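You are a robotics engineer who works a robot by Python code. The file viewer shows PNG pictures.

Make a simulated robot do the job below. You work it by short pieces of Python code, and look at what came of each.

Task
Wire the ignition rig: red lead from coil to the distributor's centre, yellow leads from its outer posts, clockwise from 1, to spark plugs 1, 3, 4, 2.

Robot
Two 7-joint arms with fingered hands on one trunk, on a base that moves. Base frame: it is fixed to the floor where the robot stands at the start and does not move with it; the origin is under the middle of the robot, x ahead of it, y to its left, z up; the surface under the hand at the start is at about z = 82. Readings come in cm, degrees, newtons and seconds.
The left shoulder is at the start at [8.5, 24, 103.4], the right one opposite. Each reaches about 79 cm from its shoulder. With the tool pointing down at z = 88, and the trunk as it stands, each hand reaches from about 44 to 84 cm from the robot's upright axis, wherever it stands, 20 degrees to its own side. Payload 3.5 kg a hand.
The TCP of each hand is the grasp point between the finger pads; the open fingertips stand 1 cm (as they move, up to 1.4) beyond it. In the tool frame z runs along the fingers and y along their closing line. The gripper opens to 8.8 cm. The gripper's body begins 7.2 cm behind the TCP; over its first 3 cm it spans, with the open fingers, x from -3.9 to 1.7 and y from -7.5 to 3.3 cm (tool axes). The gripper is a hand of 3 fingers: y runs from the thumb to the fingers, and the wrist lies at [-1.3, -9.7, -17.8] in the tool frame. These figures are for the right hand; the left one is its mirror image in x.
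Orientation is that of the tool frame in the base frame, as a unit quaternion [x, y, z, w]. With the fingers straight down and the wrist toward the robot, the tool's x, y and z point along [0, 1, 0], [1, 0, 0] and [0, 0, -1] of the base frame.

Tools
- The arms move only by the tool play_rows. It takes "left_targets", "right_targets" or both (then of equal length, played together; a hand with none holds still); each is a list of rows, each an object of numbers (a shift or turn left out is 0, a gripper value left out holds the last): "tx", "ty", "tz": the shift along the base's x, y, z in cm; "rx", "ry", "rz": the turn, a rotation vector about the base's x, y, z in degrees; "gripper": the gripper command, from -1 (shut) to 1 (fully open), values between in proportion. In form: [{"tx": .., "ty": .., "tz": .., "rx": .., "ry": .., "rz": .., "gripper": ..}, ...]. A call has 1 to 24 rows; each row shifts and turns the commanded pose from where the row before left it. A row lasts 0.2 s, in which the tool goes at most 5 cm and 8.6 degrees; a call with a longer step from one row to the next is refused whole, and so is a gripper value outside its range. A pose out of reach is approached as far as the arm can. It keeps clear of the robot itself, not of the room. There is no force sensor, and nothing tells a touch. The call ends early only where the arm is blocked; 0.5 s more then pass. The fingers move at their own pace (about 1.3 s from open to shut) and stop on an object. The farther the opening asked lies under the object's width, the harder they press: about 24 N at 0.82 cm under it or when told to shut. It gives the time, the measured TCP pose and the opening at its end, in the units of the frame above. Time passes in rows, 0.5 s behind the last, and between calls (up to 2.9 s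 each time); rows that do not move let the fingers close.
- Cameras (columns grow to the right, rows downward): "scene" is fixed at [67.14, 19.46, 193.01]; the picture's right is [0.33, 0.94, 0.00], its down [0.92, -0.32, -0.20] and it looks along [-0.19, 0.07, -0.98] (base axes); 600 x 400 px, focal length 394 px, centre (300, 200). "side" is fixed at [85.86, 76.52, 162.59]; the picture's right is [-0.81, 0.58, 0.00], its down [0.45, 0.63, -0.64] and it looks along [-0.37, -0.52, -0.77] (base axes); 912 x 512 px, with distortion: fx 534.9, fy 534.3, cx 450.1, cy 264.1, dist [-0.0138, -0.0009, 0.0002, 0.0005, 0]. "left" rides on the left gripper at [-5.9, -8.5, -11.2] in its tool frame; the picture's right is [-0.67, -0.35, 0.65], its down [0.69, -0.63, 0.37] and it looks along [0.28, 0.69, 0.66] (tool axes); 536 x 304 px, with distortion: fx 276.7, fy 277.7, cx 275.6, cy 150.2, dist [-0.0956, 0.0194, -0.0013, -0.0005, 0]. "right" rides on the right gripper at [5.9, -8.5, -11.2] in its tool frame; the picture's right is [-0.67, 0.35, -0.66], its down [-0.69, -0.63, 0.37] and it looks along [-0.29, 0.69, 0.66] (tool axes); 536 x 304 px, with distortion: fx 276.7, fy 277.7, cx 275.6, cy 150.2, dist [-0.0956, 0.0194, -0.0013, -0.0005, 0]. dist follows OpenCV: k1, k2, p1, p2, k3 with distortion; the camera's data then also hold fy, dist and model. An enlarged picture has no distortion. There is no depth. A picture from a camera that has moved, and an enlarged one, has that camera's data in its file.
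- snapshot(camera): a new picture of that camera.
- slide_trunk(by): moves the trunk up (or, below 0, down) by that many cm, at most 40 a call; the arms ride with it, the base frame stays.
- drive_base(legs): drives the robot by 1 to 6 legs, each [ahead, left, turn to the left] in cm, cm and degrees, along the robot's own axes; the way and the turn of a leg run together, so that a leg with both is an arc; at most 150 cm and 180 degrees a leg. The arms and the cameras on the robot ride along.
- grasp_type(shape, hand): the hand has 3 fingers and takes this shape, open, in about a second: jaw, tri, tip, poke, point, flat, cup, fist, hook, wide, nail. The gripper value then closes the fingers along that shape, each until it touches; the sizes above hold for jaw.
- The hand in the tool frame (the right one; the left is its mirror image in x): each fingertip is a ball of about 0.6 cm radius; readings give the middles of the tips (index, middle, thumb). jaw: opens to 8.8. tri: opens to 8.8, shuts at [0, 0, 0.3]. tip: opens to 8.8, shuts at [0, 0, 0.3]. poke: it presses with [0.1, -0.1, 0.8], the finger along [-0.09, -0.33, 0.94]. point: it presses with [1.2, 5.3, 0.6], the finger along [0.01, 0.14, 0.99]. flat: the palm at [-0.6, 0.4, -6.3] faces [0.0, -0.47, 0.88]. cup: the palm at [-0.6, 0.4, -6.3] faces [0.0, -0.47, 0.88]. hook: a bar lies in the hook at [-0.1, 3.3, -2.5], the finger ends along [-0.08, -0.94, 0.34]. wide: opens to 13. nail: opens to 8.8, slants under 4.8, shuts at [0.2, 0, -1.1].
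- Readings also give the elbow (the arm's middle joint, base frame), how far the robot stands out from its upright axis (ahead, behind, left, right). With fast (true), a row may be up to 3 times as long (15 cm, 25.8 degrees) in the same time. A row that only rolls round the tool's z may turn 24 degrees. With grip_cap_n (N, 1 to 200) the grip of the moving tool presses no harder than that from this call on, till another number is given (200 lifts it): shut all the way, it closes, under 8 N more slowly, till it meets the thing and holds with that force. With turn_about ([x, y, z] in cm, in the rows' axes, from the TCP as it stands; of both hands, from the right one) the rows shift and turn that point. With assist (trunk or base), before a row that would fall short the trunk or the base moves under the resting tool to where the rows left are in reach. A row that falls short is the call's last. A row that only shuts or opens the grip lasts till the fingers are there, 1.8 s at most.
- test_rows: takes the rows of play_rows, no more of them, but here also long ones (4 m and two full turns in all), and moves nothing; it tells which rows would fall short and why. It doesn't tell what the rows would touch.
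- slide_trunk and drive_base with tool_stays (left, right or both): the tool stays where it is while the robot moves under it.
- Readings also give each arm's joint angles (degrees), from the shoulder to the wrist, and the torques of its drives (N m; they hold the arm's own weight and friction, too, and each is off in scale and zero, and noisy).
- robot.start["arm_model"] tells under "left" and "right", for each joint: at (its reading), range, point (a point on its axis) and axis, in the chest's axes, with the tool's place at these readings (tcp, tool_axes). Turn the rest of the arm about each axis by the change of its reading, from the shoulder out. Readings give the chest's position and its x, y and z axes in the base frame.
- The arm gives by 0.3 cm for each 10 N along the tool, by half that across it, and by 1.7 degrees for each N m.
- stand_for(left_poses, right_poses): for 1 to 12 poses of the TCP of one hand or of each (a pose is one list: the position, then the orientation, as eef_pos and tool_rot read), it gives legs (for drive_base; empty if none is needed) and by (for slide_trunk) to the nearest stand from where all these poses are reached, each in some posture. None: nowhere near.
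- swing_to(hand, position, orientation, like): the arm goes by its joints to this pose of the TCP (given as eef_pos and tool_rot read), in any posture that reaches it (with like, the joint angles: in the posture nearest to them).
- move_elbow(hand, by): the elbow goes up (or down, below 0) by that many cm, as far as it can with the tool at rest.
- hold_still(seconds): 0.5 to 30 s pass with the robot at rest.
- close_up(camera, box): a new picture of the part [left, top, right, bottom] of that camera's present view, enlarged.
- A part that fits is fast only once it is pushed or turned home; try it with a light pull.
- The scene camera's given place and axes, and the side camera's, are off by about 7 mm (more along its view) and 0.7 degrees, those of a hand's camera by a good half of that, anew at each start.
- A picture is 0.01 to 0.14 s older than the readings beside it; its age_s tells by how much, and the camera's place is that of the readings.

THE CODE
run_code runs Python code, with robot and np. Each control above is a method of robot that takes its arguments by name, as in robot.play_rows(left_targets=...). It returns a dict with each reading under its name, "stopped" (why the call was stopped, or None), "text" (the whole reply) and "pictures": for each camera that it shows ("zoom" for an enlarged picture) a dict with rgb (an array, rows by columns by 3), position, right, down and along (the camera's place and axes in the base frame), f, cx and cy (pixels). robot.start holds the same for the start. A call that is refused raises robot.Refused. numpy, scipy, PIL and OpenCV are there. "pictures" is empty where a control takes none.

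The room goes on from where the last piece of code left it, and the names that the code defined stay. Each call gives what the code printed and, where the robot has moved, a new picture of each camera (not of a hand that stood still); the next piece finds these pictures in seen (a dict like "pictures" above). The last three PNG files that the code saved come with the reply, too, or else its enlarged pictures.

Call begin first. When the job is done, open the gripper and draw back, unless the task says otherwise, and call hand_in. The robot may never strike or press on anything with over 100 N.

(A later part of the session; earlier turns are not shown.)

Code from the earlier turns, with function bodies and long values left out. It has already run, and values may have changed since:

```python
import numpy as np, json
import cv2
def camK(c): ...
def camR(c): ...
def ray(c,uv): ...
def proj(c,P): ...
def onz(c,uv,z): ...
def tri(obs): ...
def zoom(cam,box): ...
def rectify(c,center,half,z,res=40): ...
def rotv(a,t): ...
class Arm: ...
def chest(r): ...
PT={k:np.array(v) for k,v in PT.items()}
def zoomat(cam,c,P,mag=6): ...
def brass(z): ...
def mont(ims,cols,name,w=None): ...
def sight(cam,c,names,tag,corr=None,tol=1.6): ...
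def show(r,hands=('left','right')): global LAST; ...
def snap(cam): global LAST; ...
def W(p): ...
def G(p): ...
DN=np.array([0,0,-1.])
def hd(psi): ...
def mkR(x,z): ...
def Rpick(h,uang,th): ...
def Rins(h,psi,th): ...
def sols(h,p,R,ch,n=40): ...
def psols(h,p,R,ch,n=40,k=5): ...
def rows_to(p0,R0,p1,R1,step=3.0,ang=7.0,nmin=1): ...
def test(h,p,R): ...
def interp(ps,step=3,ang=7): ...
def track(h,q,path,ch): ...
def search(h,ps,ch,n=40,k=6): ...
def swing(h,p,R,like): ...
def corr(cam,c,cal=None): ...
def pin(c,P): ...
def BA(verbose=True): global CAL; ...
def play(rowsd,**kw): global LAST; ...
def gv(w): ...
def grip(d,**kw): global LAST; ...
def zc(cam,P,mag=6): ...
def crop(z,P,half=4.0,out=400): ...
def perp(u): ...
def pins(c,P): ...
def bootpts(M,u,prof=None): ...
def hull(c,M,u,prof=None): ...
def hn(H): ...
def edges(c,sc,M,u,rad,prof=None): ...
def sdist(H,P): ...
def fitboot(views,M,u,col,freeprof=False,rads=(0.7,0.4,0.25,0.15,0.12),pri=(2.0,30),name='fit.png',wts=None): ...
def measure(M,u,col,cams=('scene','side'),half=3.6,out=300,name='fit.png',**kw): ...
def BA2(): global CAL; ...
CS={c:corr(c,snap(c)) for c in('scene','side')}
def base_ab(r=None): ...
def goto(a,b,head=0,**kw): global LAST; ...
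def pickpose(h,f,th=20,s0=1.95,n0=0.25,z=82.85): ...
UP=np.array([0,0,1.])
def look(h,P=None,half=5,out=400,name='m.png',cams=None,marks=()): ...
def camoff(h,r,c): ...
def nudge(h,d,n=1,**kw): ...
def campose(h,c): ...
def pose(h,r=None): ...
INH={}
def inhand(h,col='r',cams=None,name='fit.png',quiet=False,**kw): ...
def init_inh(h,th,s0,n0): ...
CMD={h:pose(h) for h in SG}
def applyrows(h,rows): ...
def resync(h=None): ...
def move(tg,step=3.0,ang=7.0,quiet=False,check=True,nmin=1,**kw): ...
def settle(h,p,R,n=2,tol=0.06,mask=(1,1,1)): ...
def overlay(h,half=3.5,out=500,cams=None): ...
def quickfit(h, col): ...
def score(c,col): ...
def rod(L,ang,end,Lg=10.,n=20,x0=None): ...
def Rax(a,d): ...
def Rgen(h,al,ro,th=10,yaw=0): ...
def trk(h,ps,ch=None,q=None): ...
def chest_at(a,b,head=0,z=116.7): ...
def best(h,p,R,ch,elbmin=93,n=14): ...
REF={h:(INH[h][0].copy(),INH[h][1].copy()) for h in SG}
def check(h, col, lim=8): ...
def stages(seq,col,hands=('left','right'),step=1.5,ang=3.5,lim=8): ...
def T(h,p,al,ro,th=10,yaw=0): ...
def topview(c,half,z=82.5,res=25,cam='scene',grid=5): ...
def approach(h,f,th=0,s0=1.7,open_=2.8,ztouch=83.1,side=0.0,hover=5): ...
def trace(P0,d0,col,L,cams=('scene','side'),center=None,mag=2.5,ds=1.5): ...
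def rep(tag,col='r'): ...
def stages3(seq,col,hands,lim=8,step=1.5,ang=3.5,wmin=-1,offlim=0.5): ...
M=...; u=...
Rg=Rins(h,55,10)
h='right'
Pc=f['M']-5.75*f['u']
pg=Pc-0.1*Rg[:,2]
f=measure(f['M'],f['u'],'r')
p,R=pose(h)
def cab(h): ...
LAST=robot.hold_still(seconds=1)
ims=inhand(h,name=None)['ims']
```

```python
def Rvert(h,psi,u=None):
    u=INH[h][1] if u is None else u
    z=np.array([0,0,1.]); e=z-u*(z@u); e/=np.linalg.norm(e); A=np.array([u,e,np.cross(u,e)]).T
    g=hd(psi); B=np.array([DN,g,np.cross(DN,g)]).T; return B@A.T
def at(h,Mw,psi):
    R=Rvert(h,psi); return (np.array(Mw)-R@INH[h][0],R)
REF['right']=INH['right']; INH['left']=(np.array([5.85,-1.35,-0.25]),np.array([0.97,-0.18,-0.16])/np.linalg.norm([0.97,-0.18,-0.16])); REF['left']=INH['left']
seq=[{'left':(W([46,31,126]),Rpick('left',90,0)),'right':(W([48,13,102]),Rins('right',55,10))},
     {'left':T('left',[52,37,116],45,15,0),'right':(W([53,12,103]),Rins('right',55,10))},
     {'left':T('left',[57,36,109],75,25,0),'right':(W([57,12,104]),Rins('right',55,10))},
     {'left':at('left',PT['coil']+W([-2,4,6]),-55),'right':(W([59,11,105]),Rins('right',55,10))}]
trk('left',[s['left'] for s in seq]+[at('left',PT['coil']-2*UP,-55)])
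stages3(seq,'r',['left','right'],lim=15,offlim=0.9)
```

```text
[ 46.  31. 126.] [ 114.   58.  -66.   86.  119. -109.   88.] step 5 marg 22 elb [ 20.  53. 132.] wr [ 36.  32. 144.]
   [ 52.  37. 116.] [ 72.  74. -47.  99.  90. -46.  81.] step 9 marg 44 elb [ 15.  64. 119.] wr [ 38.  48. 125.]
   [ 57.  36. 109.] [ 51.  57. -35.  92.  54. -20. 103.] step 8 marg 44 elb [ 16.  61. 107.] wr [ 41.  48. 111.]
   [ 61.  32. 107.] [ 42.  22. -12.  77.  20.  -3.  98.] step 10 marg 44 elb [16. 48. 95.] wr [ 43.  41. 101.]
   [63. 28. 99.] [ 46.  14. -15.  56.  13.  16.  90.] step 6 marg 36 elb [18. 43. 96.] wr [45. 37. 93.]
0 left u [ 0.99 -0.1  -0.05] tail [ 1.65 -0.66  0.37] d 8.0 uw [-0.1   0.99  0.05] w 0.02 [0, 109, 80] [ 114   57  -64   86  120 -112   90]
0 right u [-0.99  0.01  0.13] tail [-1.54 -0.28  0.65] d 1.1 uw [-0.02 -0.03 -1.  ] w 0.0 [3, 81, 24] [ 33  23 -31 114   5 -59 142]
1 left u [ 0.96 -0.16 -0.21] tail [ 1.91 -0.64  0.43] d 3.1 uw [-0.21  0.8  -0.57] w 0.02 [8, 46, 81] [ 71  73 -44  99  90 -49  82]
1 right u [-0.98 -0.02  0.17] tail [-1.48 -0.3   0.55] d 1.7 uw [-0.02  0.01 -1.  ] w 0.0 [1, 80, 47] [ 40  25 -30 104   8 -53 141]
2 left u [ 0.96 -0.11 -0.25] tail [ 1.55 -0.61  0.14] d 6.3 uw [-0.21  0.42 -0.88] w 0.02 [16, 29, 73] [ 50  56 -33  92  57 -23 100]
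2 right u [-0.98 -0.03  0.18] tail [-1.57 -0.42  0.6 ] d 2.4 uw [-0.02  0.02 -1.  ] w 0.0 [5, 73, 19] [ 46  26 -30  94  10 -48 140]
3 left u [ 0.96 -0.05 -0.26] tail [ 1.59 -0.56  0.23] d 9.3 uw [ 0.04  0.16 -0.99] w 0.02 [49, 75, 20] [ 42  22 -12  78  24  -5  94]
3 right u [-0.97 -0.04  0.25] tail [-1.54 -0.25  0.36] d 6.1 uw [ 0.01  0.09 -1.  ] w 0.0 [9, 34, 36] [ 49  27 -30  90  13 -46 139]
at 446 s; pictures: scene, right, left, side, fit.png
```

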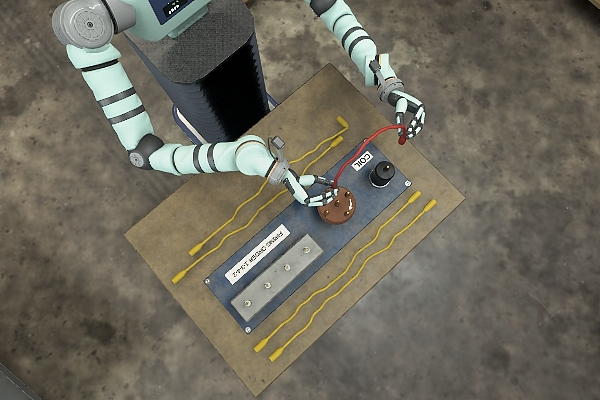

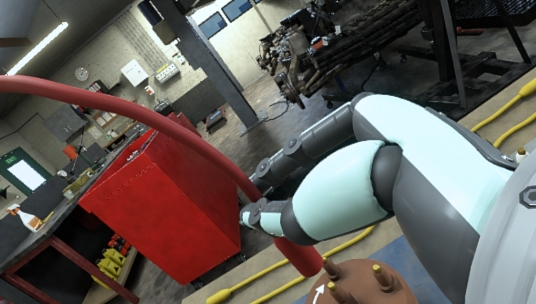

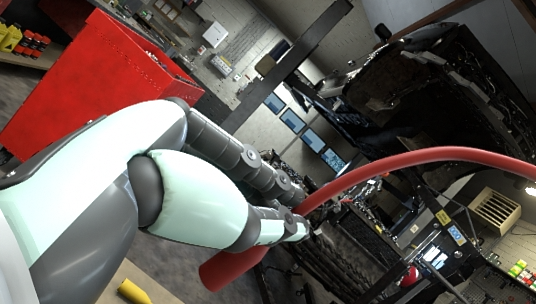

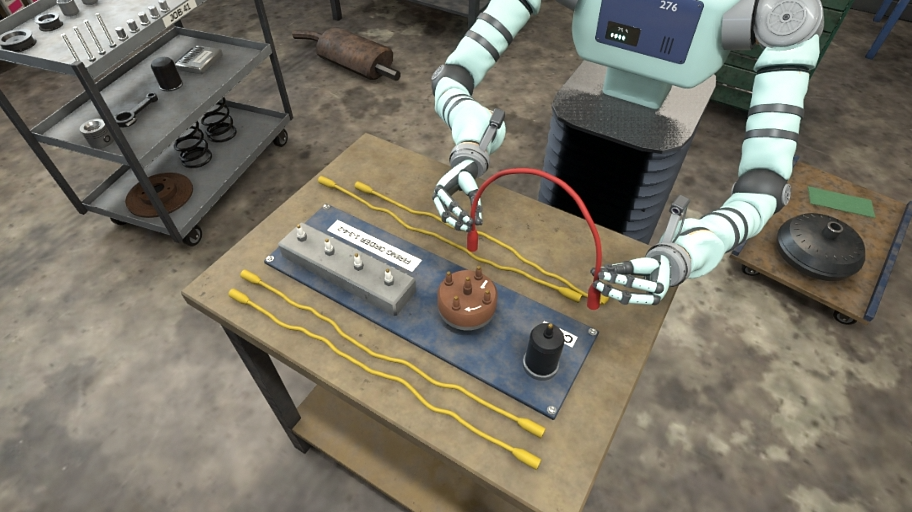

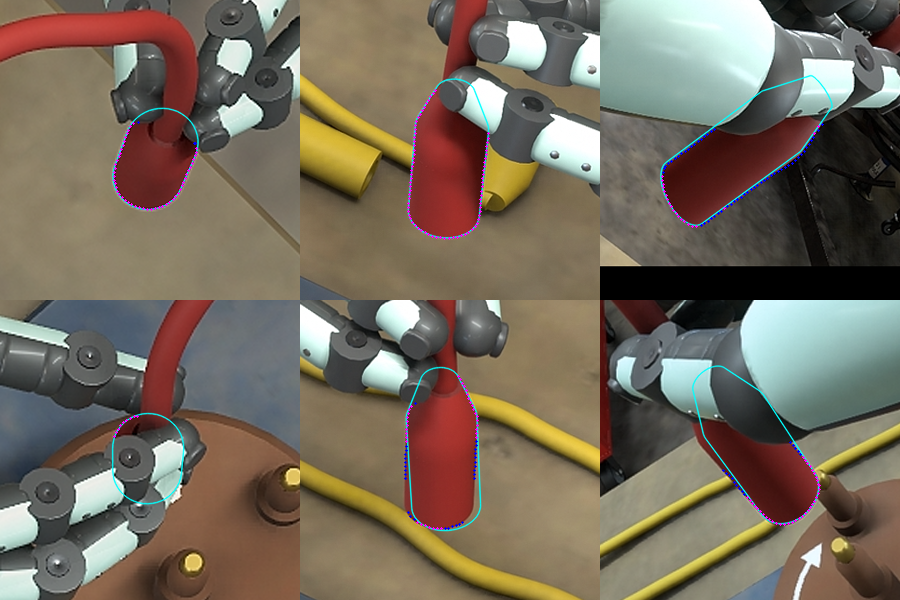

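```python
def tipfix(z,names):
    # shift a picture's centre so that nearby post tips fall where they should
    b=brass(z); ds=[]
    for n in names:
        uv,d=pin(z,PT[n]); s=z['f']/d
        if d<3 or not len(b): continue
        bb=b[(b[:,2]>0.24*s*s)&(b[:,2]<0.6*s*s)]
        if not len(bb): continue
        e=bb[:,:2]+0.5-uv; k=np.argmin(np.linalg.norm(e,axis=1))
        if np.linalg.norm(e[k])<0.25*s: ds.append(e[k]/s)
    return ds
def meas(h,col,post=None,cams=None,wts=None,name='fit.png',quiet=False,rads=(0.7,0.4,0.25,0.15,0.12),guess=None):
    p,R=pose(h); m,u=INH[h]; M,uw=(p+R@m,R@u) if guess is None else guess; C=M-1.0*uw; views=[];fx=[]
    cams=cams or('scene','side',h)
    for cam in cams:
        z=crop(zc(cam,C,6 if cam in CS else 2),C,4.2,350)
        if post and cam not in CS:
            ds=tipfix(z,[post])
            if ds: s=z['f']/pin(z,PT[post])[1]; z['cx']+=ds[0][0]*s; z['cy']+=ds[0][1]*s; fx.append(ds[0])
        views.append(z)
    f=fitboot(views,M,uw,col,name=None,wts=wts or[1 if c in CS else 0.6 for c in cams],rads=rads)
    INH[h]=(R.T@(f['M']-p),R.T@f['u'])
    if post:
        for im,z in zip(f['ims'],views):
            uv,_=pin(z,PT[post]); cv2.drawMarker(im,(int(uv[0]),int(uv[1])),(0,255,0),cv2.MARKER_CROSS,8)
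    if name: mont(f['ims'],len(cams),name)
    if not quiet: print(h,'mouth-post' if post else 'mouth',G(f['M']-(PT[post] if post else 0)),'uw',G(f['u']),'tilt %.1f'%np.degrees(np.arccos(-f['u'][2])),'u',INH[h][1],'tail',INH[h][0]-4.2*INH[h][1],[s for s in f['st']],'fix',fx,'tq',LAST[h+'_joint torques'][3:])
    return f
def align(h,col,post,psi,dz=1.2,n=4,tol=0.07,tilt=2.5,**kw):
    for k in range(n):
        f=meas(h,col,post,**kw); e=f['M']-(PT[post]+dz*UP); t=np.degrees(np.arccos(-f['u'][2]))
        if np.hypot(e[0],e[1])<tol and t<tilt and abs(e[2])<0.3: return f
        pm,Rm=pose(h); pc,Rc=CMD[h]
        dR=np.eye(3)
        if t>1.5: ax=np.cross(f['u'],DN); dR=Rax(ax/np.linalg.norm(ax),t*0.9)
        pt=PT[post]+dz*UP-dR@Rm@INH[h][0]
        move({h:(pc+(pt-pm),dR@Rc)},step=1,ang=3,quiet=True)
    return meas(h,col,post,**kw)
h='left'
trk(h,[at(h,PT['coil']+3*UP,-30),at(h,PT['coil']-2*UP,-30)])
move({h:at(h,PT['coil']+3*UP,-30),'right':(W([60,10,104]),Rins('right',55,10))},step=1,ang=3)
f=align(h,'r','coil',-30,dz=1.3)
```

```text
[ 63.  28. 103.] [ 48. -20.  27.  68.  14.   9.  49.] step 27 marg 3 elb [15. 28. 95.] wr [44. 28. 97.]
   [63. 28. 98.] [ 45. -15.  20.  58.  15.  20.  50.] step 5 marg 3 elb [15. 31. 94.] wr [44. 28. 92.]
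left at [ 62.61  27.9  103.88] err [-0.18 -0.12  0.48] rot 1.2 w 0.02 q [ 44. -12.  12.  69.  64.  14.   8.] elb [15. 32. 94.]
right at [ 60.19   9.73 104.09] err [ 0.19 -0.27  0.09] rot 0.3 w 0.0 q [ 49.  28. -30.  87.  12. -42. 138.] elb [ 20. -16.  99.]
left mouth-post [ 0.42 -0.24  3.48] uw [ 0.11 -0.01 -0.99] tilt 6.4 u [ 0.99 -0.01 -0.16] tail [ 1.65 -0.58  0.4 ] [(62, 62), (80, 80), (37, 74)] fix [] tq [6.8, -0.11, -0.17, -0.1]
left mouth-post [0.13 0.01 1.11] uw [ 0.02 -0.   -1.  ] tilt 1.1 u [ 0.99 -0.01 -0.15] tail [ 1.63 -0.56  0.45] [(50, 57), (73, 73), (35, 74)] fix [] tq [6.88, -0.41, -0.21, -0.1]
left mouth-post [-0.03  0.09  1.35] uw [ 0.02 -0.   -1.  ] tilt 1.2 u [ 0.99 -0.   -0.15] tail [ 1.65 -0.56  0.42] [(47, 57), (72, 73), (45, 74)] fix [] tq [6.93, -0.45, -0.24, -0.11]
left mouth-post [-0.   -0.04  1.31] uw [ 0.01 -0.   -1.  ] tilt 0.5 u [ 0.99 -0.01 -0.16] tail [ 1.61 -0.47  0.43] [(57, 57), (73, 73), (62, 72)] fix [] tq [6.48, -0.39, -0.22, -0.13]
at 455 s; pictures: scene, right, left, side, fit.png
```

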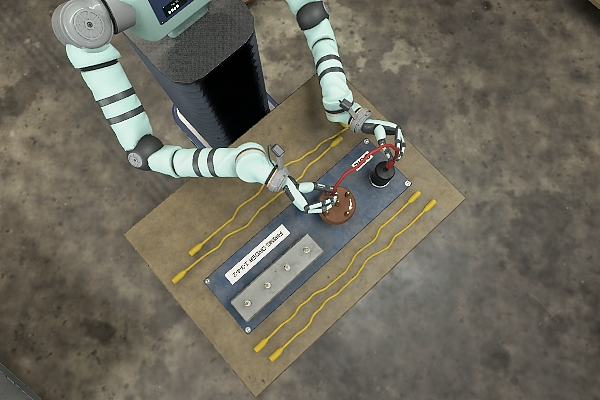

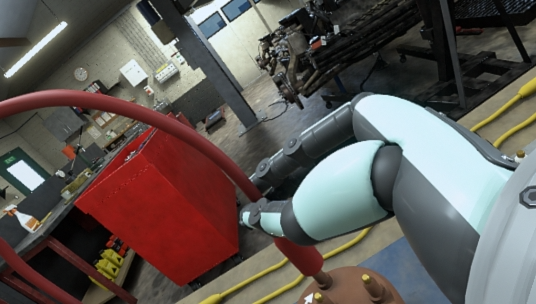

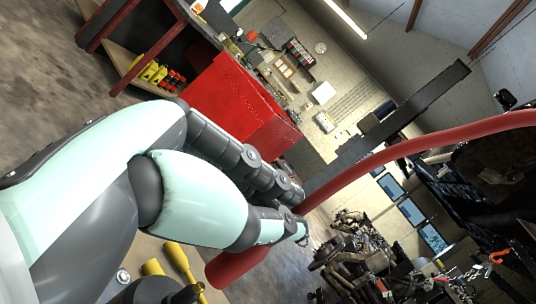

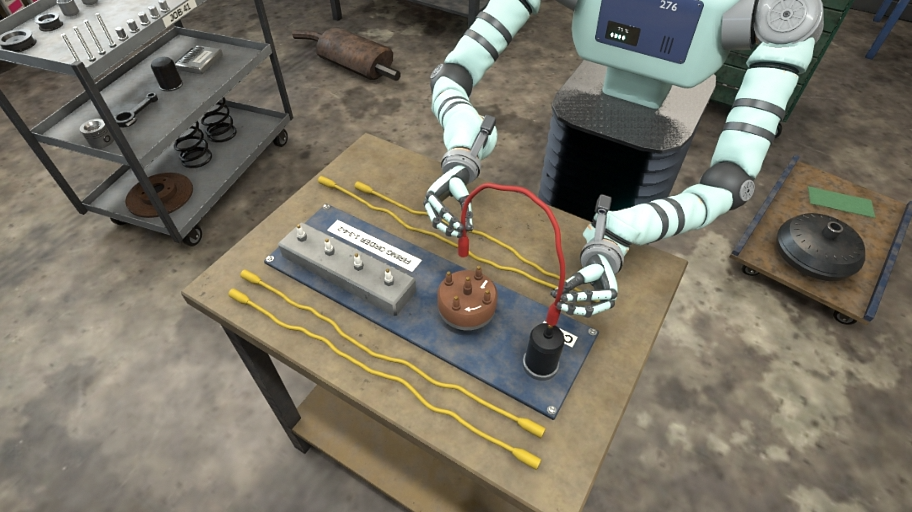

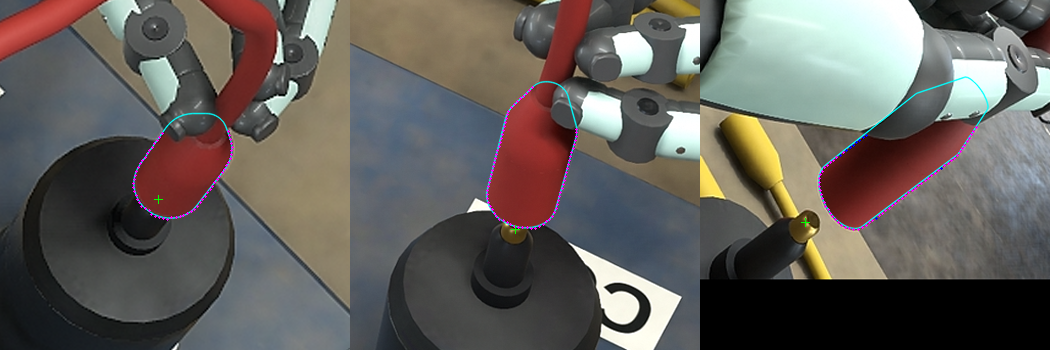

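```python
def descend(h,col,post,steps,stop_lag=0.5,**kw):
    p0,R0=pose(h); z0=(p0+R0@INH[h][0])[2]; tot=0; ims=[]
    for d in steps:
        pm=pose(h)[0]; e=p0-pm; e[2]=0; e=np.clip(e*0.7,-0.12,0.12)
        move({h:(CMD[h][0]-d*UP+e,CMD[h][1])},step=0.25,quiet=True,check=False); tot+=d
        f=meas(h,col,post,name=None,**kw); ims+=f['ims'][1:]
        lag=f['M'][2]-(z0-tot); print('   cmd',round(tot,2),'hand',G(pose(h)[0]-p0),'lag %.2f'%lag)
        if lag>stop_lag or -f['u'][2]<np.cos(np.radians(14)): print('stop'); break
    mont(ims[-8:],4,'fit.png'); return f
f=descend('left','r','coil',[1.1,0.7,0.5,0.5,0.4])
```

```text
left mouth-post [ 0.03 -0.01  0.38] uw [ 0.01 -0.01 -1.  ] tilt 1.1 u [ 0.99 -0.02 -0.15] tail [ 1.63 -0.47  0.38] [(57, 57), (53, 71), (65, 73)] fix [] tq [6.5, -0.39, -0.23, -0.12]
   cmd 1.1 hand [ 0.05  0.05 -0.9 ] lag 0.17
left mouth-post [-0.04  0.   -0.46] uw [ 0.01 -0.   -1.  ] tilt 0.4 u [ 0.99 -0.01 -0.16] tail [ 1.64 -0.54  0.4 ] [(53, 58), (68, 74), (64, 74)] fix [] tq [6.48, -0.4, -0.22, -0.13]
   cmd 1.8 hand [ 0.02  0.08 -1.74] lag 0.02
left mouth-post [-0.01 -0.02 -0.83] uw [ 0.02 -0.   -1.  ] tilt 1.0 u [ 0.99 -0.01 -0.15] tail [ 1.64 -0.48  0.5 ] [(52, 57), (62, 72), (63, 72)] fix [] tq [4.16, -0.11, -0.18, -0.2]
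   cmd 2.3 hand [-0.11  0.06 -2.13] lag 0.16
left mouth-post [ 0.01 -0.02 -1.28] uw [-0.    0.03 -1.  ] tilt 1.6 u [ 0.98  0.01 -0.18] tail [ 1.61 -0.48  0.4 ] [(36, 53), (60, 70), (67, 71)] fix [] tq [4.82, 0.04, -0.22, -0.25]
   cmd 2.8 hand [ 0.09 -0.12 -2.59] lag 0.21
left at [62.61 28.02 98.89] err [-0.22 -0.06  0.66] rot 1.1 w 0.02 q [ 45.  11. -26.  66.  98.  43.  -3.] elb [17. 42. 95.]
left mouth-post [ 0.   -0.02 -1.43] uw [ 0.01  0.01 -1.  ] tilt 1.0 u [ 0.99  0.   -0.17] tail [ 1.54 -0.49  0.54] [(46, 56), (62, 72), (21, 71)] fix [] tq [1.25, 0.32, -0.22, -0.32]
   cmd 3.2 hand [-0.1   0.02 -2.84] lag 0.45
at 461 s; pictures: scene, left, side, fit.png
```

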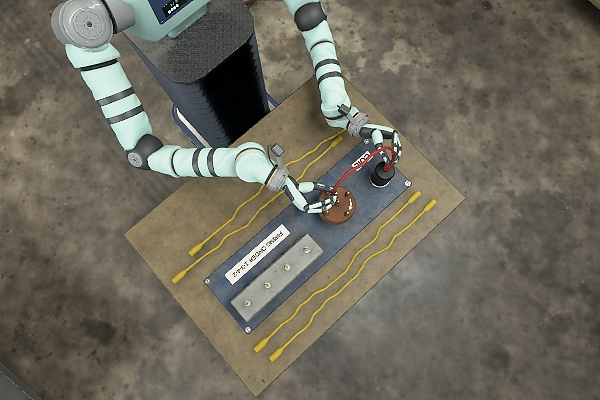

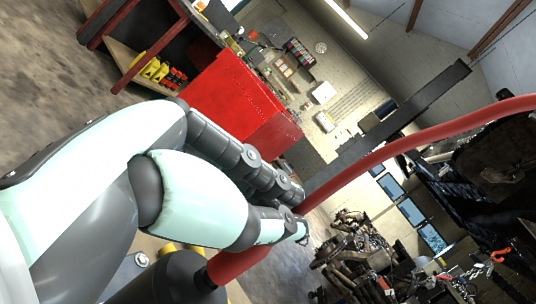

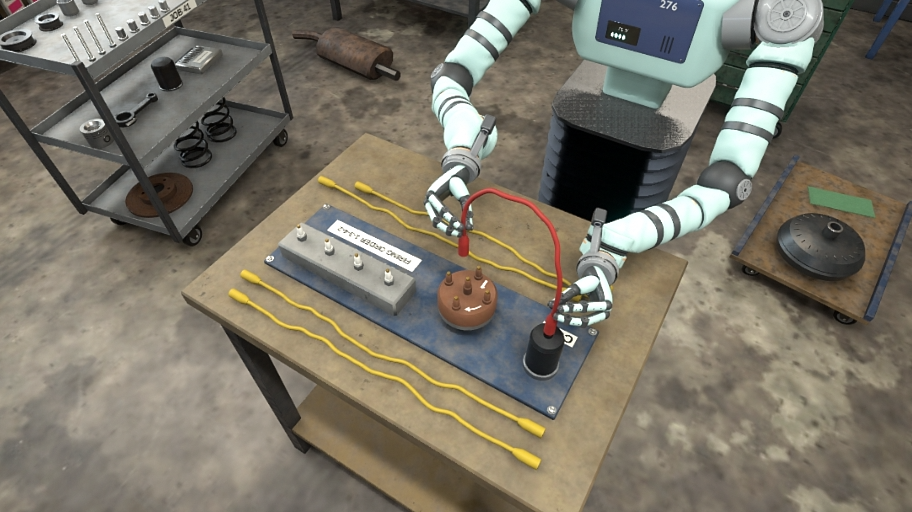

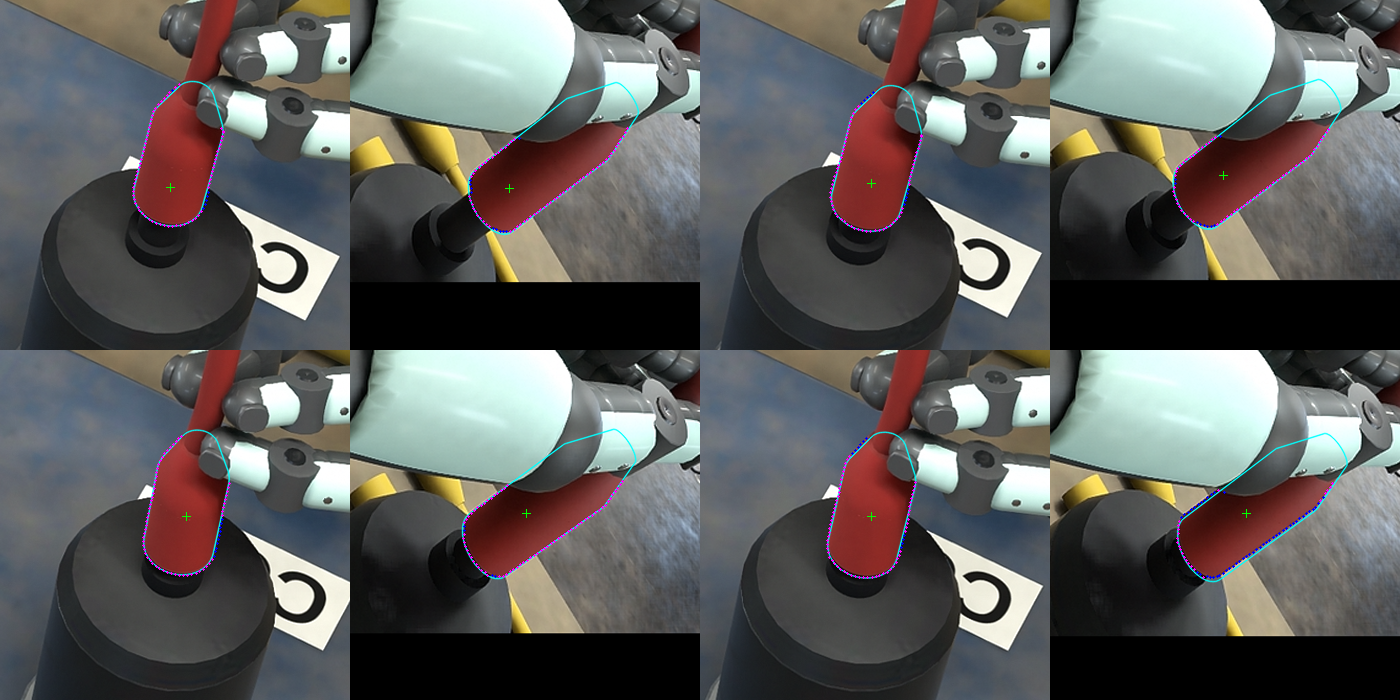

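```python
f=descend('left','r','coil',[0.25,0.25,0.25],stop_lag=0.6,cams=('scene','side','left'))
print(LAST['left_fingertips'])
```

```text
left at [62.65 28.   98.84] err [-0.17 -0.09  0.86] rot 1.2 w 0.02 q [ 45.  11. -26.  65.  98.  43.  -2.] elb [17. 42. 95.]
left mouth-post [ 0.02 -0.01 -1.44] uw [ 0.01  0.01 -1.  ] tilt 1.2 u [ 0.99  0.   -0.16] tail [ 1.48 -0.48  0.5 ] [(37, 55), (70, 70), (68, 70)] fix [] tq [0.04, 0.52, -0.25, -0.38]
   cmd 0.25 hand [ 0.05 -0.03 -0.06] lag 0.25
left at [62.65 27.91 98.71] err [-0.14 -0.19  0.98] rot 1.2 w 0.02 q [ 46.  11. -26.  65.  97.  43.  -1.] elb [18. 42. 95.]
left mouth-post [-0.01 -0.04 -1.53] uw [-0.01  0.   -1.  ] tilt 0.5 u [ 0.98 -0.01 -0.18] tail [ 1.45 -0.37  0.52] [(41, 57), (58, 70), (11, 71)] fix [] tq [-1.16, 0.73, -0.32, -0.44]
   cmd 0.5 hand [ 0.05 -0.11 -0.18] lag 0.41
left at [62.75 28.04 98.14] err [-0.01 -0.14  0.66] rot 1.2 w 0.02 q [ 45.  11. -26.  65.  97.  43.  -0.] elb [18. 42. 95.]
left mouth-post [-0.01 -0.06 -1.89] uw [-0.01 -0.02 -1.  ] tilt 1.2 u [ 0.99 -0.04 -0.17] tail [ 1.23 -0.45  0.49] [(40, 58), (54, 69), (12, 72)] fix [] tq [0.12, 0.71, -0.18, -0.41]
   cmd 0.75 hand [ 0.15  0.02 -0.75] lag 0.29
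[[-0.94, 0.47, 0.37], [0.76, 0.32, 0.51], [-0.08, -1.08, 0.33]]
at 464 s; pictures: scene, left, side, fit.png
```

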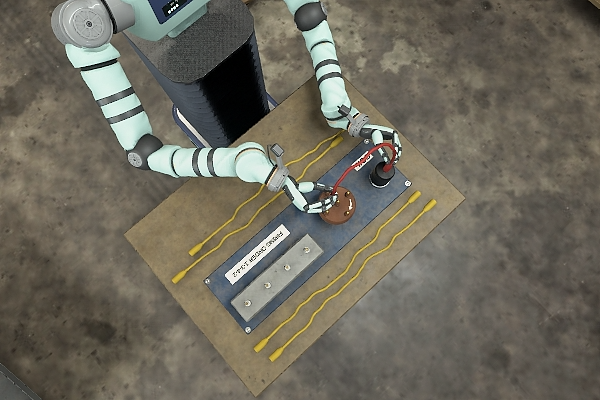

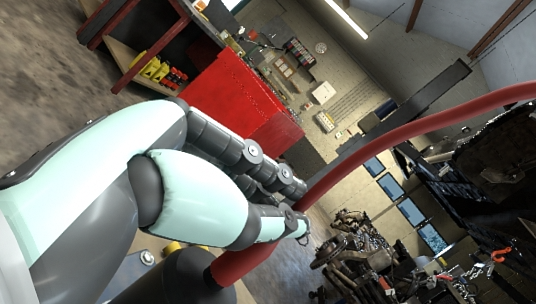

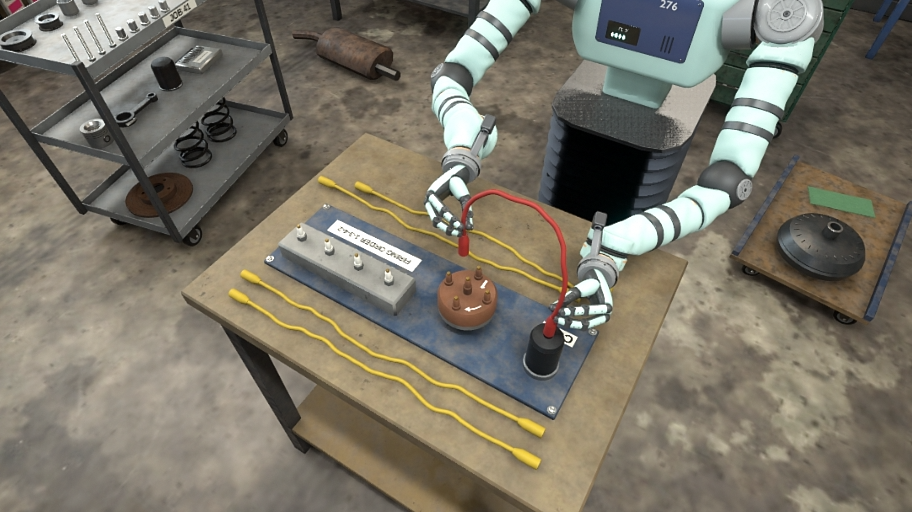

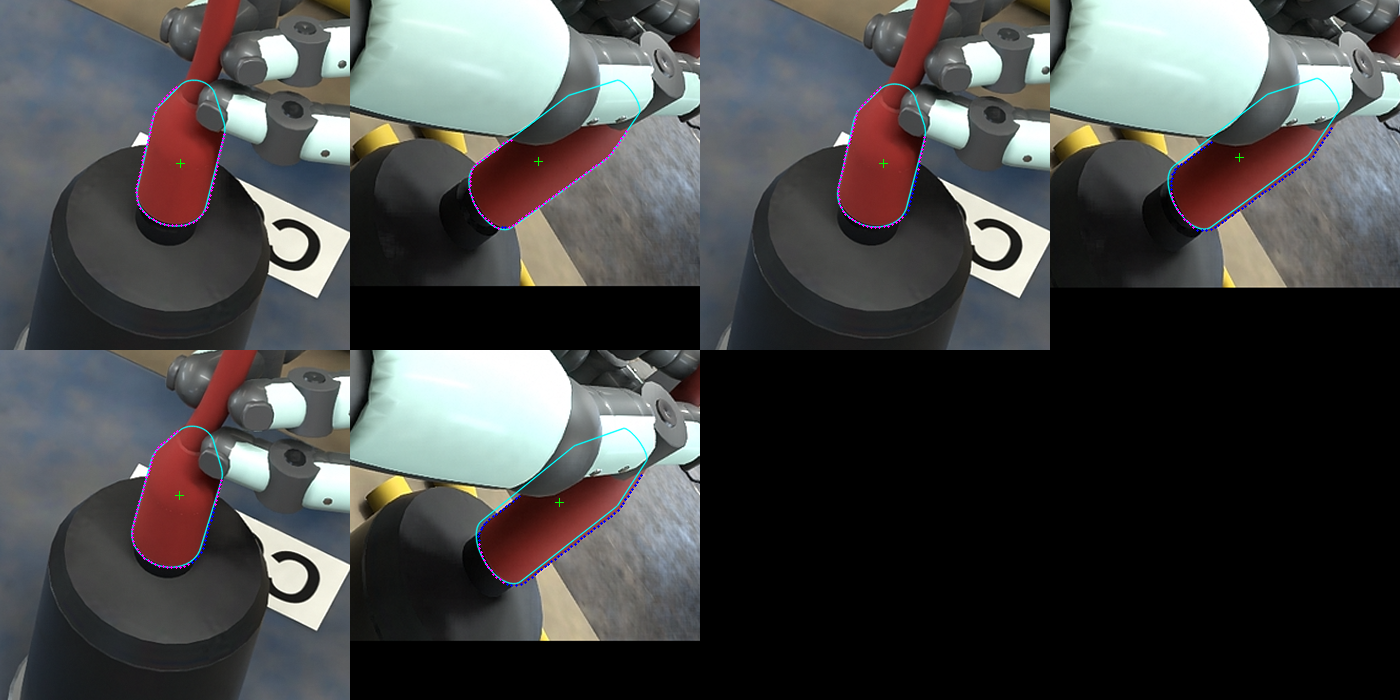

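```python
h='left'
for d in(0.5,0.3,0.2):
    move({h:(CMD[h][0]+d*UP,CMD[h][1])},step=0.25,quiet=True,check=False)
    f=meas(h,'r','coil',guess=(PT['coil']-1.89*UP,DN)); print('   hand-cmd',G(pose(h)[0]-CMD[h][0]))
    if LAST[h+'_joint torques'][3]>8.5: break
```

```text
left mouth-post [-0.03 -0.03 -1.95] uw [-0.02 -0.02 -1.  ] tilt 1.4 u [ 0.98 -0.04 -0.17] tail [ 1.48 -0.49  0.59] [(45, 58), (60, 70), (74, 76)] fix [] tq [4.75, -0.03, -0.12, -0.2]
   hand-cmd [-0.09 -0.03  0.34]
left mouth-post [-0.03 -0.04 -1.95] uw [-0.01 -0.05 -1.  ] tilt 2.9 u [ 0.99 -0.06 -0.15] tail [ 1.64 -0.52  0.53] [(52, 59), (39, 66), (19, 57)] fix [] tq [8.68, -0.63, -0.07, -0.05]
   hand-cmd [-0.07  0.1   0.2 ]
at 466 s; pictures: scene, left, side, fit.png
```

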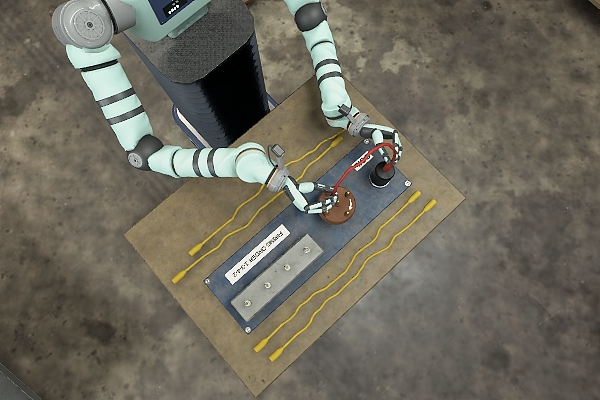

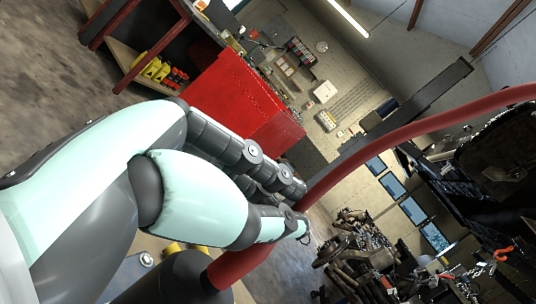

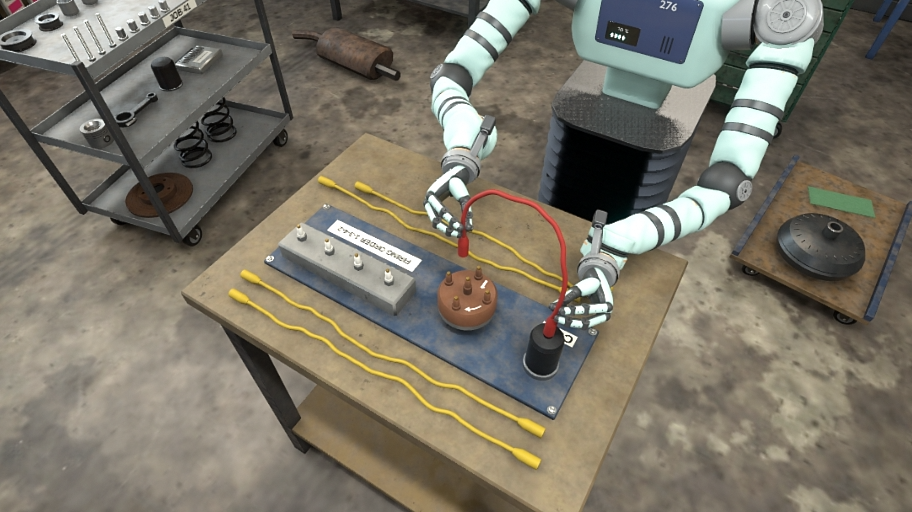

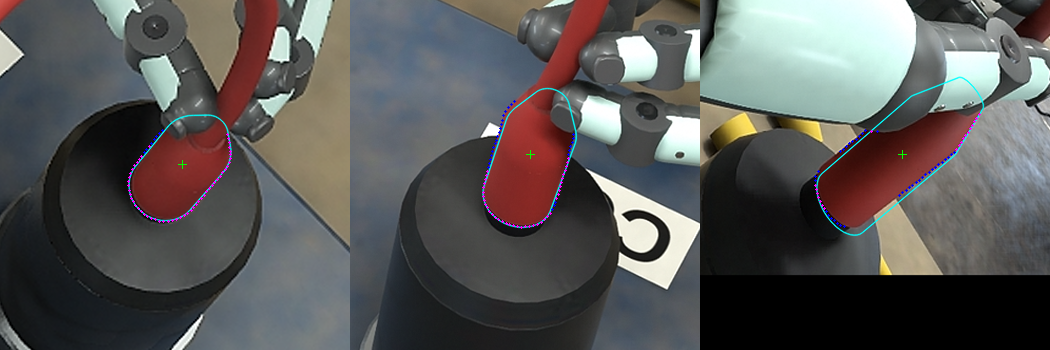

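```python
def release(h,back=6,open_=3.0,up=0):
    move({h:(CMD[h][0]-0.12*UP,CMD[h][1])},quiet=True,check=False)
    grip({h:open_})
    z=CMD[h][1][:,2].copy(); z[2]=0; z/=np.linalg.norm(z)
    move({h:(CMD[h][0]-back*z+up*UP,CMD[h][1])},step=1.5,quiet=True)
def seated(post,col,name=None,cams=('scene','side')):
    f=measure(PT[post]-1.9*UP,DN,col,cams=cams,name=name,rads=(0.4,0.25,0.15,0.12)); print(post,'mouth-post',G(f['M']-PT[post]),'tilt %.1f'%np.degrees(np.arccos(-f['u'][2])),f['st']); return f
release('left',up=1)
move({'left':(W([50,42,108]),Rins('left',-45,10))},step=2)
seated('coil','r')
h='right'
meas(h,'r',quiet=True)
move({h:at(h,PT['ctr']+3*UP,50)},step=1,ang=3)
f=align(h,'r','ctr',50,dz=1.3)
```

```text
left w 3.06 [[-0.76, 2.06, 0.33], [0.75, 2.06, 0.35], [-0.02, -2.33, 0.17]]
left at [ 50.06  41.91 108.21] err [ 0.06 -0.09  0.21] rot 1.3 w 3.06 q [ 50.  79. -50. 118. 164.  46. -17.] elb [ 10.  67. 114.]
coil mouth-post [ 0.01 -0.05 -1.89] tilt 2.8 [(55, 70), (76, 80)]
right at [ 61.1   11.22 102.51] err [ 0.05 -0.02 -0.08] rot 0.7 w 0.0 q [ 49.  20. -28.  83.   3. -44. 141.] elb [ 20. -13.  97.]
right mouth-post [-0.19 -0.29  2.99] uw [-0.03 -0.04 -1.  ] tilt 2.7 u [-0.99  0.01  0.12] tail [-1.57 -0.31  0.54] [(9, 12), (75, 75), (52, 63)] fix [array([-0.15,  0.  ])] tq [3.69, -0.24, 0.51, -0.01]
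right mouth-post [ 0.1  -0.02  1.39] uw [ 0.   -0.02 -1.  ] tilt 1.3 u [-0.99  0.02  0.11] tail [-1.48 -0.37  0.5 ] [(10, 10), (75, 76), (63, 64)] fix [array([-0.06,  0.04])] tq [3.64, -0.26, 0.6, -0.01]
right mouth-post [0.02 0.12 1.29] uw [ 0.02  0.   -1.  ] tilt 0.9 u [-0.99  0.02  0.13] tail [-1.66 -0.31  0.47] [(8, 9), (77, 78), (59, 64)] fix [array([-0.2 ,  0.02])] tq [4.0, -0.2, 0.48, -0.05]
right mouth-post [0.04 0.   1.26] uw [ 0.    0.01 -1.  ] tilt 0.6 u [-0.99  0.01  0.13] tail [-1.54 -0.35  0.51] [(6, 9), (77, 78), (28, 64)] fix [array([-0.11,  0.04])] tq [3.69, -0.19, 0.56, -0.01]
at 481 s; pictures: scene, right, left, side, fit.png
```

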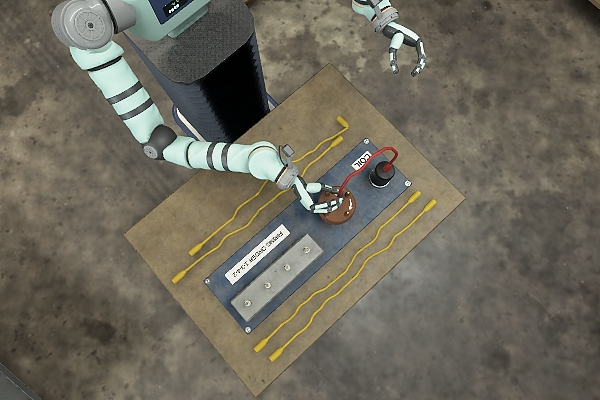

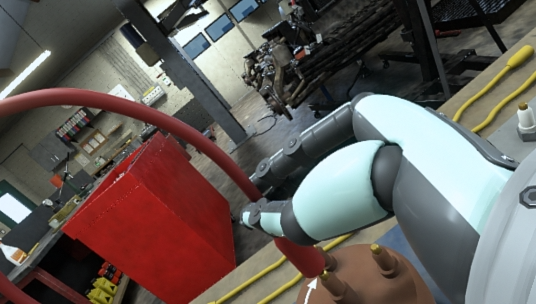

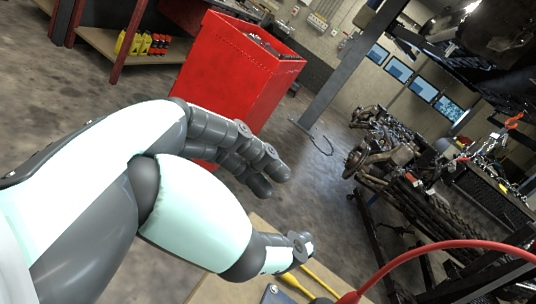

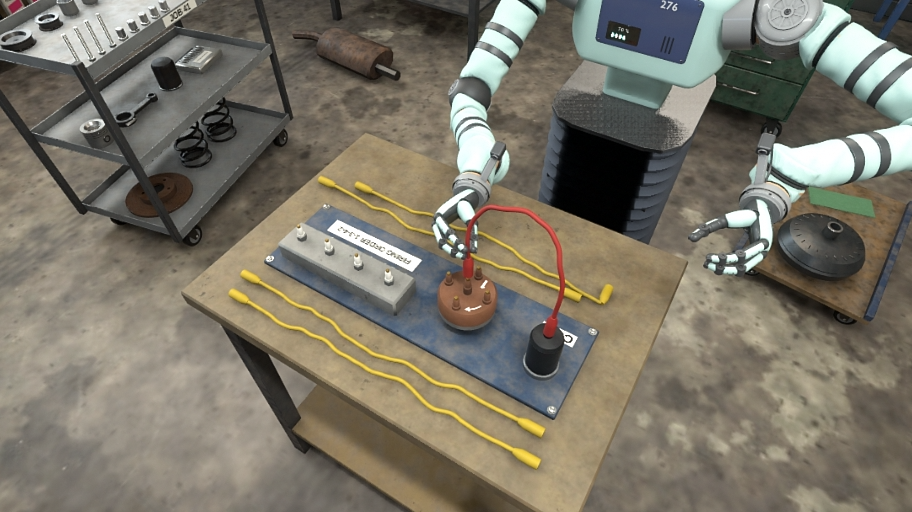

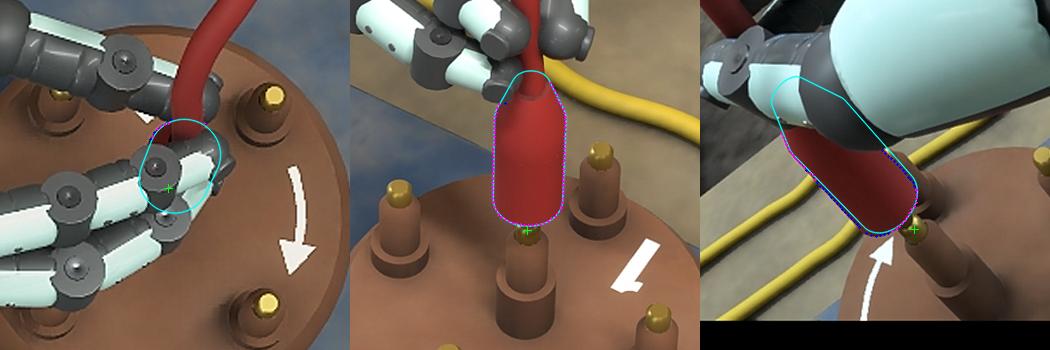

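```python
def push(h,col,post,first=(1.1,0.7,0.5,0.4,0.3),fine=0.22,maxlag=1.15,seat=-1.8,**kw):
    p0,R0=pose(h); M0=p0+R0@INH[h][0]; tot=0; ims=[]; tq0=LAST[h+'_joint torques'][3]
    steps=list(first)+[fine]*8
    for d in steps:
        pm=pose(h)[0]; e=p0-pm; e[2]=0; e=np.clip(e*0.5,-0.1,0.1)
        pc,Rc=CMD[h]; rows=rows_to(pc,Rc,pc-d*UP+e,Rc,step=0.25); play({h:rows}); CMD[h]=(pc-d*UP+e,Rc); tot+=d
        f=meas(h,col,post,name=None,quiet=True,**kw); ims+=f['ims'][-2:]; g=G(f['M']-PT[post]); t=np.degrees(np.arccos(-f['u'][2]))
        lag=pose(h)[0][2]-(p0[2]-tot)
        print('  cmd %.2f'%tot,'mouth',g,'tilt %.1f'%t,'hand',G(pose(h)[0]-p0),'lag %.2f'%lag,'tail',INH[h][0]-4.2*INH[h][1],'dtq %.1f'%(LAST[h+'_joint torques'][3]-tq0),[s[0] for s in f['st']])
        if g[2]<seat: print('seated'); break
        if lag>maxlag or t>14 or (g[2]>-0.9 and f['M'][2]-(M0[2]-tot)>0.55) or f['M'][2]-(M0[2]-tot)>1.5: print('stop'); break
    mont(ims[-8:],4,'fit.png'); return g[2]<seat,tq0
ok,tq0=push('right','r','ctr')
```

```text
cmd 1.10 mouth [0.06 0.04 0.09] tilt 1.1 hand [ 0.02 -0.03 -1.22] lag -0.12 tail [-1.48 -0.35  0.54] dtq 0.0 [2, 78, 13]
  cmd 1.80 mouth [ 0.08  0.07 -0.55] tilt 3.6 hand [-0.15 -0.09 -1.79] lag 0.01 tail [-1.56 -0.3   0.53] dtq -0.2 [9, 78, 12]
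  cmd 2.30 mouth [ 0.04  0.05 -0.76] tilt 3.1 hand [-0.1  -0.11 -2.18] lag 0.12 tail [-1.38 -0.27  0.52] dtq -1.1 [10, 78, 8]
  cmd 2.70 mouth [ 0.09  0.11 -1.11] tilt 4.9 hand [ 0.04 -0.12 -2.48] lag 0.22 tail [-1.44 -0.27  0.44] dtq -1.2 [10, 77, 10]
  cmd 3.00 mouth [ 0.09  0.07 -1.21] tilt 2.4 hand [-0.04 -0.11 -2.74] lag 0.26 tail [-1.26 -0.39  0.53] dtq -2.6 [8, 76, 57]
  cmd 3.22 mouth [ 0.13  0.1  -1.21] tilt 3.0 hand [ 0.02  0.01 -2.82] lag 0.40 tail [-1.2  -0.41  0.41] dtq -3.1 [8, 72, 46]
  cmd 3.44 mouth [ 0.12  0.09 -1.24] tilt 0.6 hand [ 0.12  0.02 -2.95] lag 0.49 tail [-1.07 -0.4   0.55] dtq -4.0 [0, 72, 60]
  cmd 3.66 mouth [ 0.08  0.05 -1.35] tilt 1.1 hand [ 0.07 -0.02 -3.17] lag 0.49 tail [-0.98 -0.46  0.44] dtq -4.5 [9, 72, 58]
  cmd 3.88 mouth [ 0.09  0.07 -1.4 ] tilt 1.9 hand [-0.12  0.07 -3.2 ] lag 0.68 tail [-1.   -0.3   0.46] dtq -5.4 [10, 71, 10]
  cmd 4.10 mouth [ 0.07  0.07 -1.81] tilt 1.5 hand [-0.08  0.1  -3.54] lag 0.56 tail [-1.08 -0.25  0.42] dtq -4.5 [10, 73, 8]
seated
at 489 s; pictures: scene, right, side, fit.png
```

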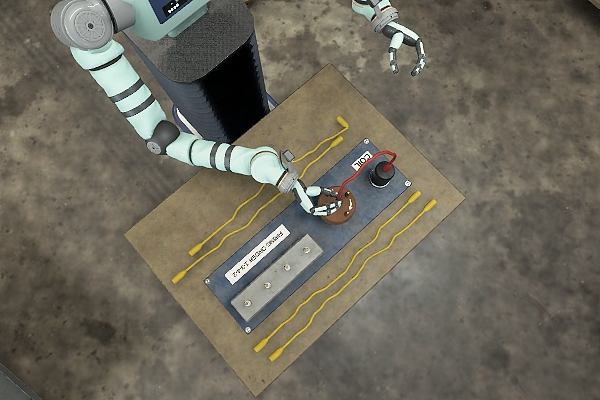

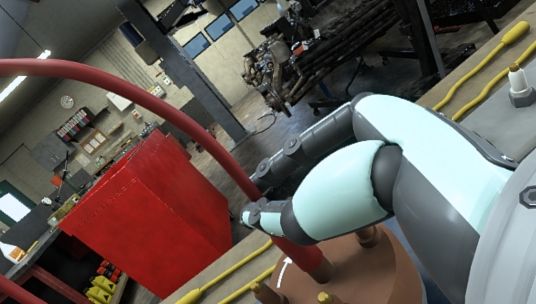

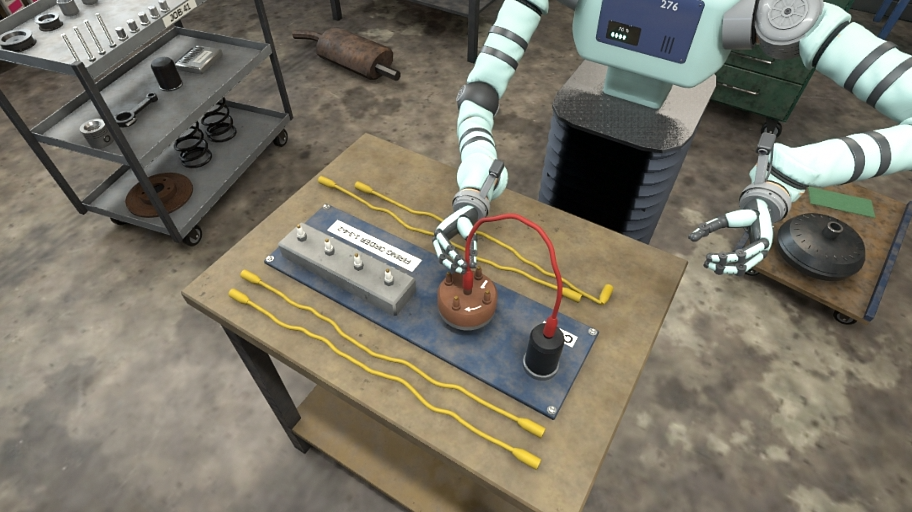

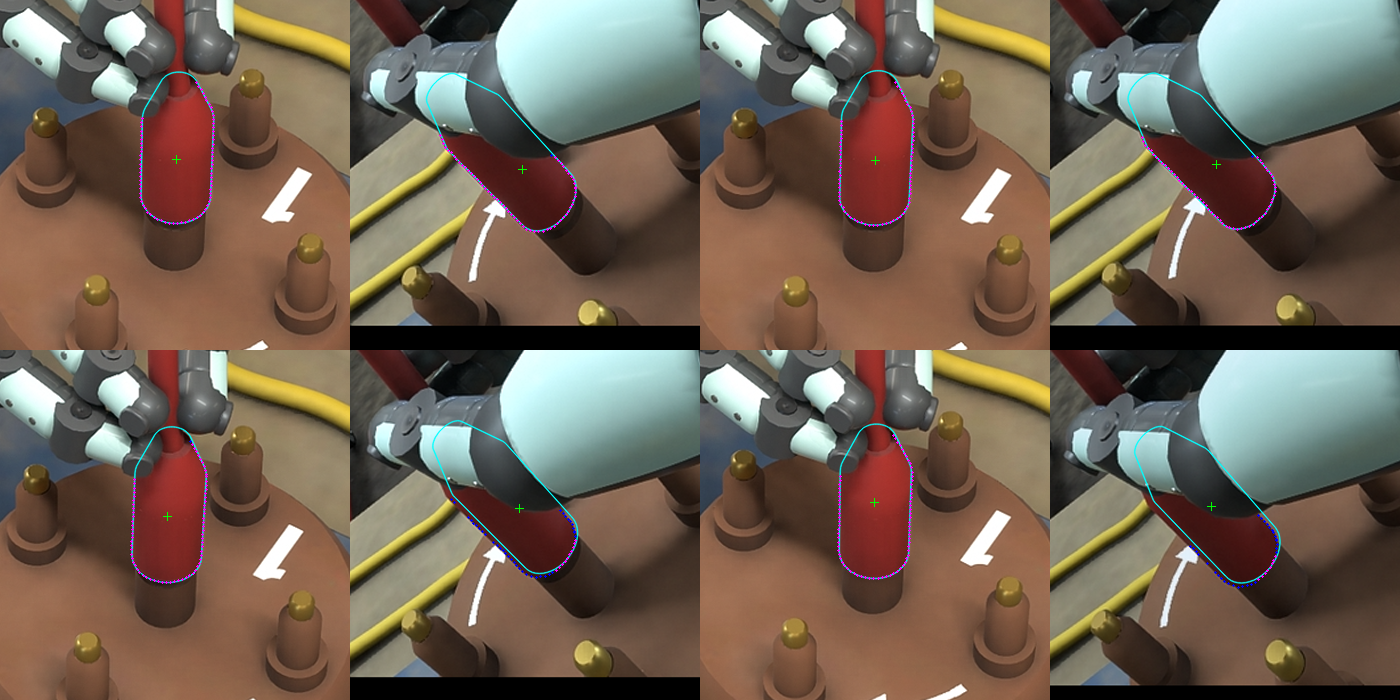

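```python
def pulltest(h,col,post,tq0,extra=0.15,pull=1.8,**kw):
    def mv(d):
        pc,Rc=CMD[h]; play({h:rows_to(pc,Rc,pc+d*UP,Rc,step=0.25)}); CMD[h]=(pc+d*UP,Rc)
    if extra: mv(-extra)
    for k,d in enumerate([0.5]+[0.2]*6):
        mv(d); dt=LAST[h+'_joint torques'][3]-tq0
        if dt>pull: break
    f=meas(h,col,post,guess=(PT[post]-1.9*UP,DN),quiet=True,rads=(0.4,0.25,0.15,0.12),**kw); g=G(f['M']-PT[post]); print('pull dtq %.1f after %d'%(dt,k),'mouth',g,f['st']); return g[2]<-1.72
ok=pulltest('right','r','ctr',tq0); assert ok
release('right',back=7,up=2)
move({'right':(W([48,-10,106]),Rins('right',50,15))},step=2)
mont(seated('coil','r')['ims']+seated('ctr','r')['ims'],4,'fit.png')
```

```text
pull dtq 2.9 after 5 mouth [ 0.11  0.09 -1.75] [(3, 12), (76, 77), (67, 68)]
right w 2.98 [[0.74, 2.06, 0.29], [-0.67, 2.06, 0.3], [-0.04, -2.12, 0.35]]
right at [ 48.16 -10.27 105.87] err [ 0.16 -0.27 -0.13] rot 0.3 w 2.98 q [ 22.  65. -14. 119.  30. -43. 142.] elb [  6. -34. 104.]
coil mouth-post [ 0.01 -0.05 -1.9 ] tilt 2.2 [(58, 70), (78, 81)]
ctr mouth-post [-0.01  0.02 -1.91] tilt 1.3 [(57, 58), (82, 82)]
at 499 s; pictures: scene, right, side, fit.png
```

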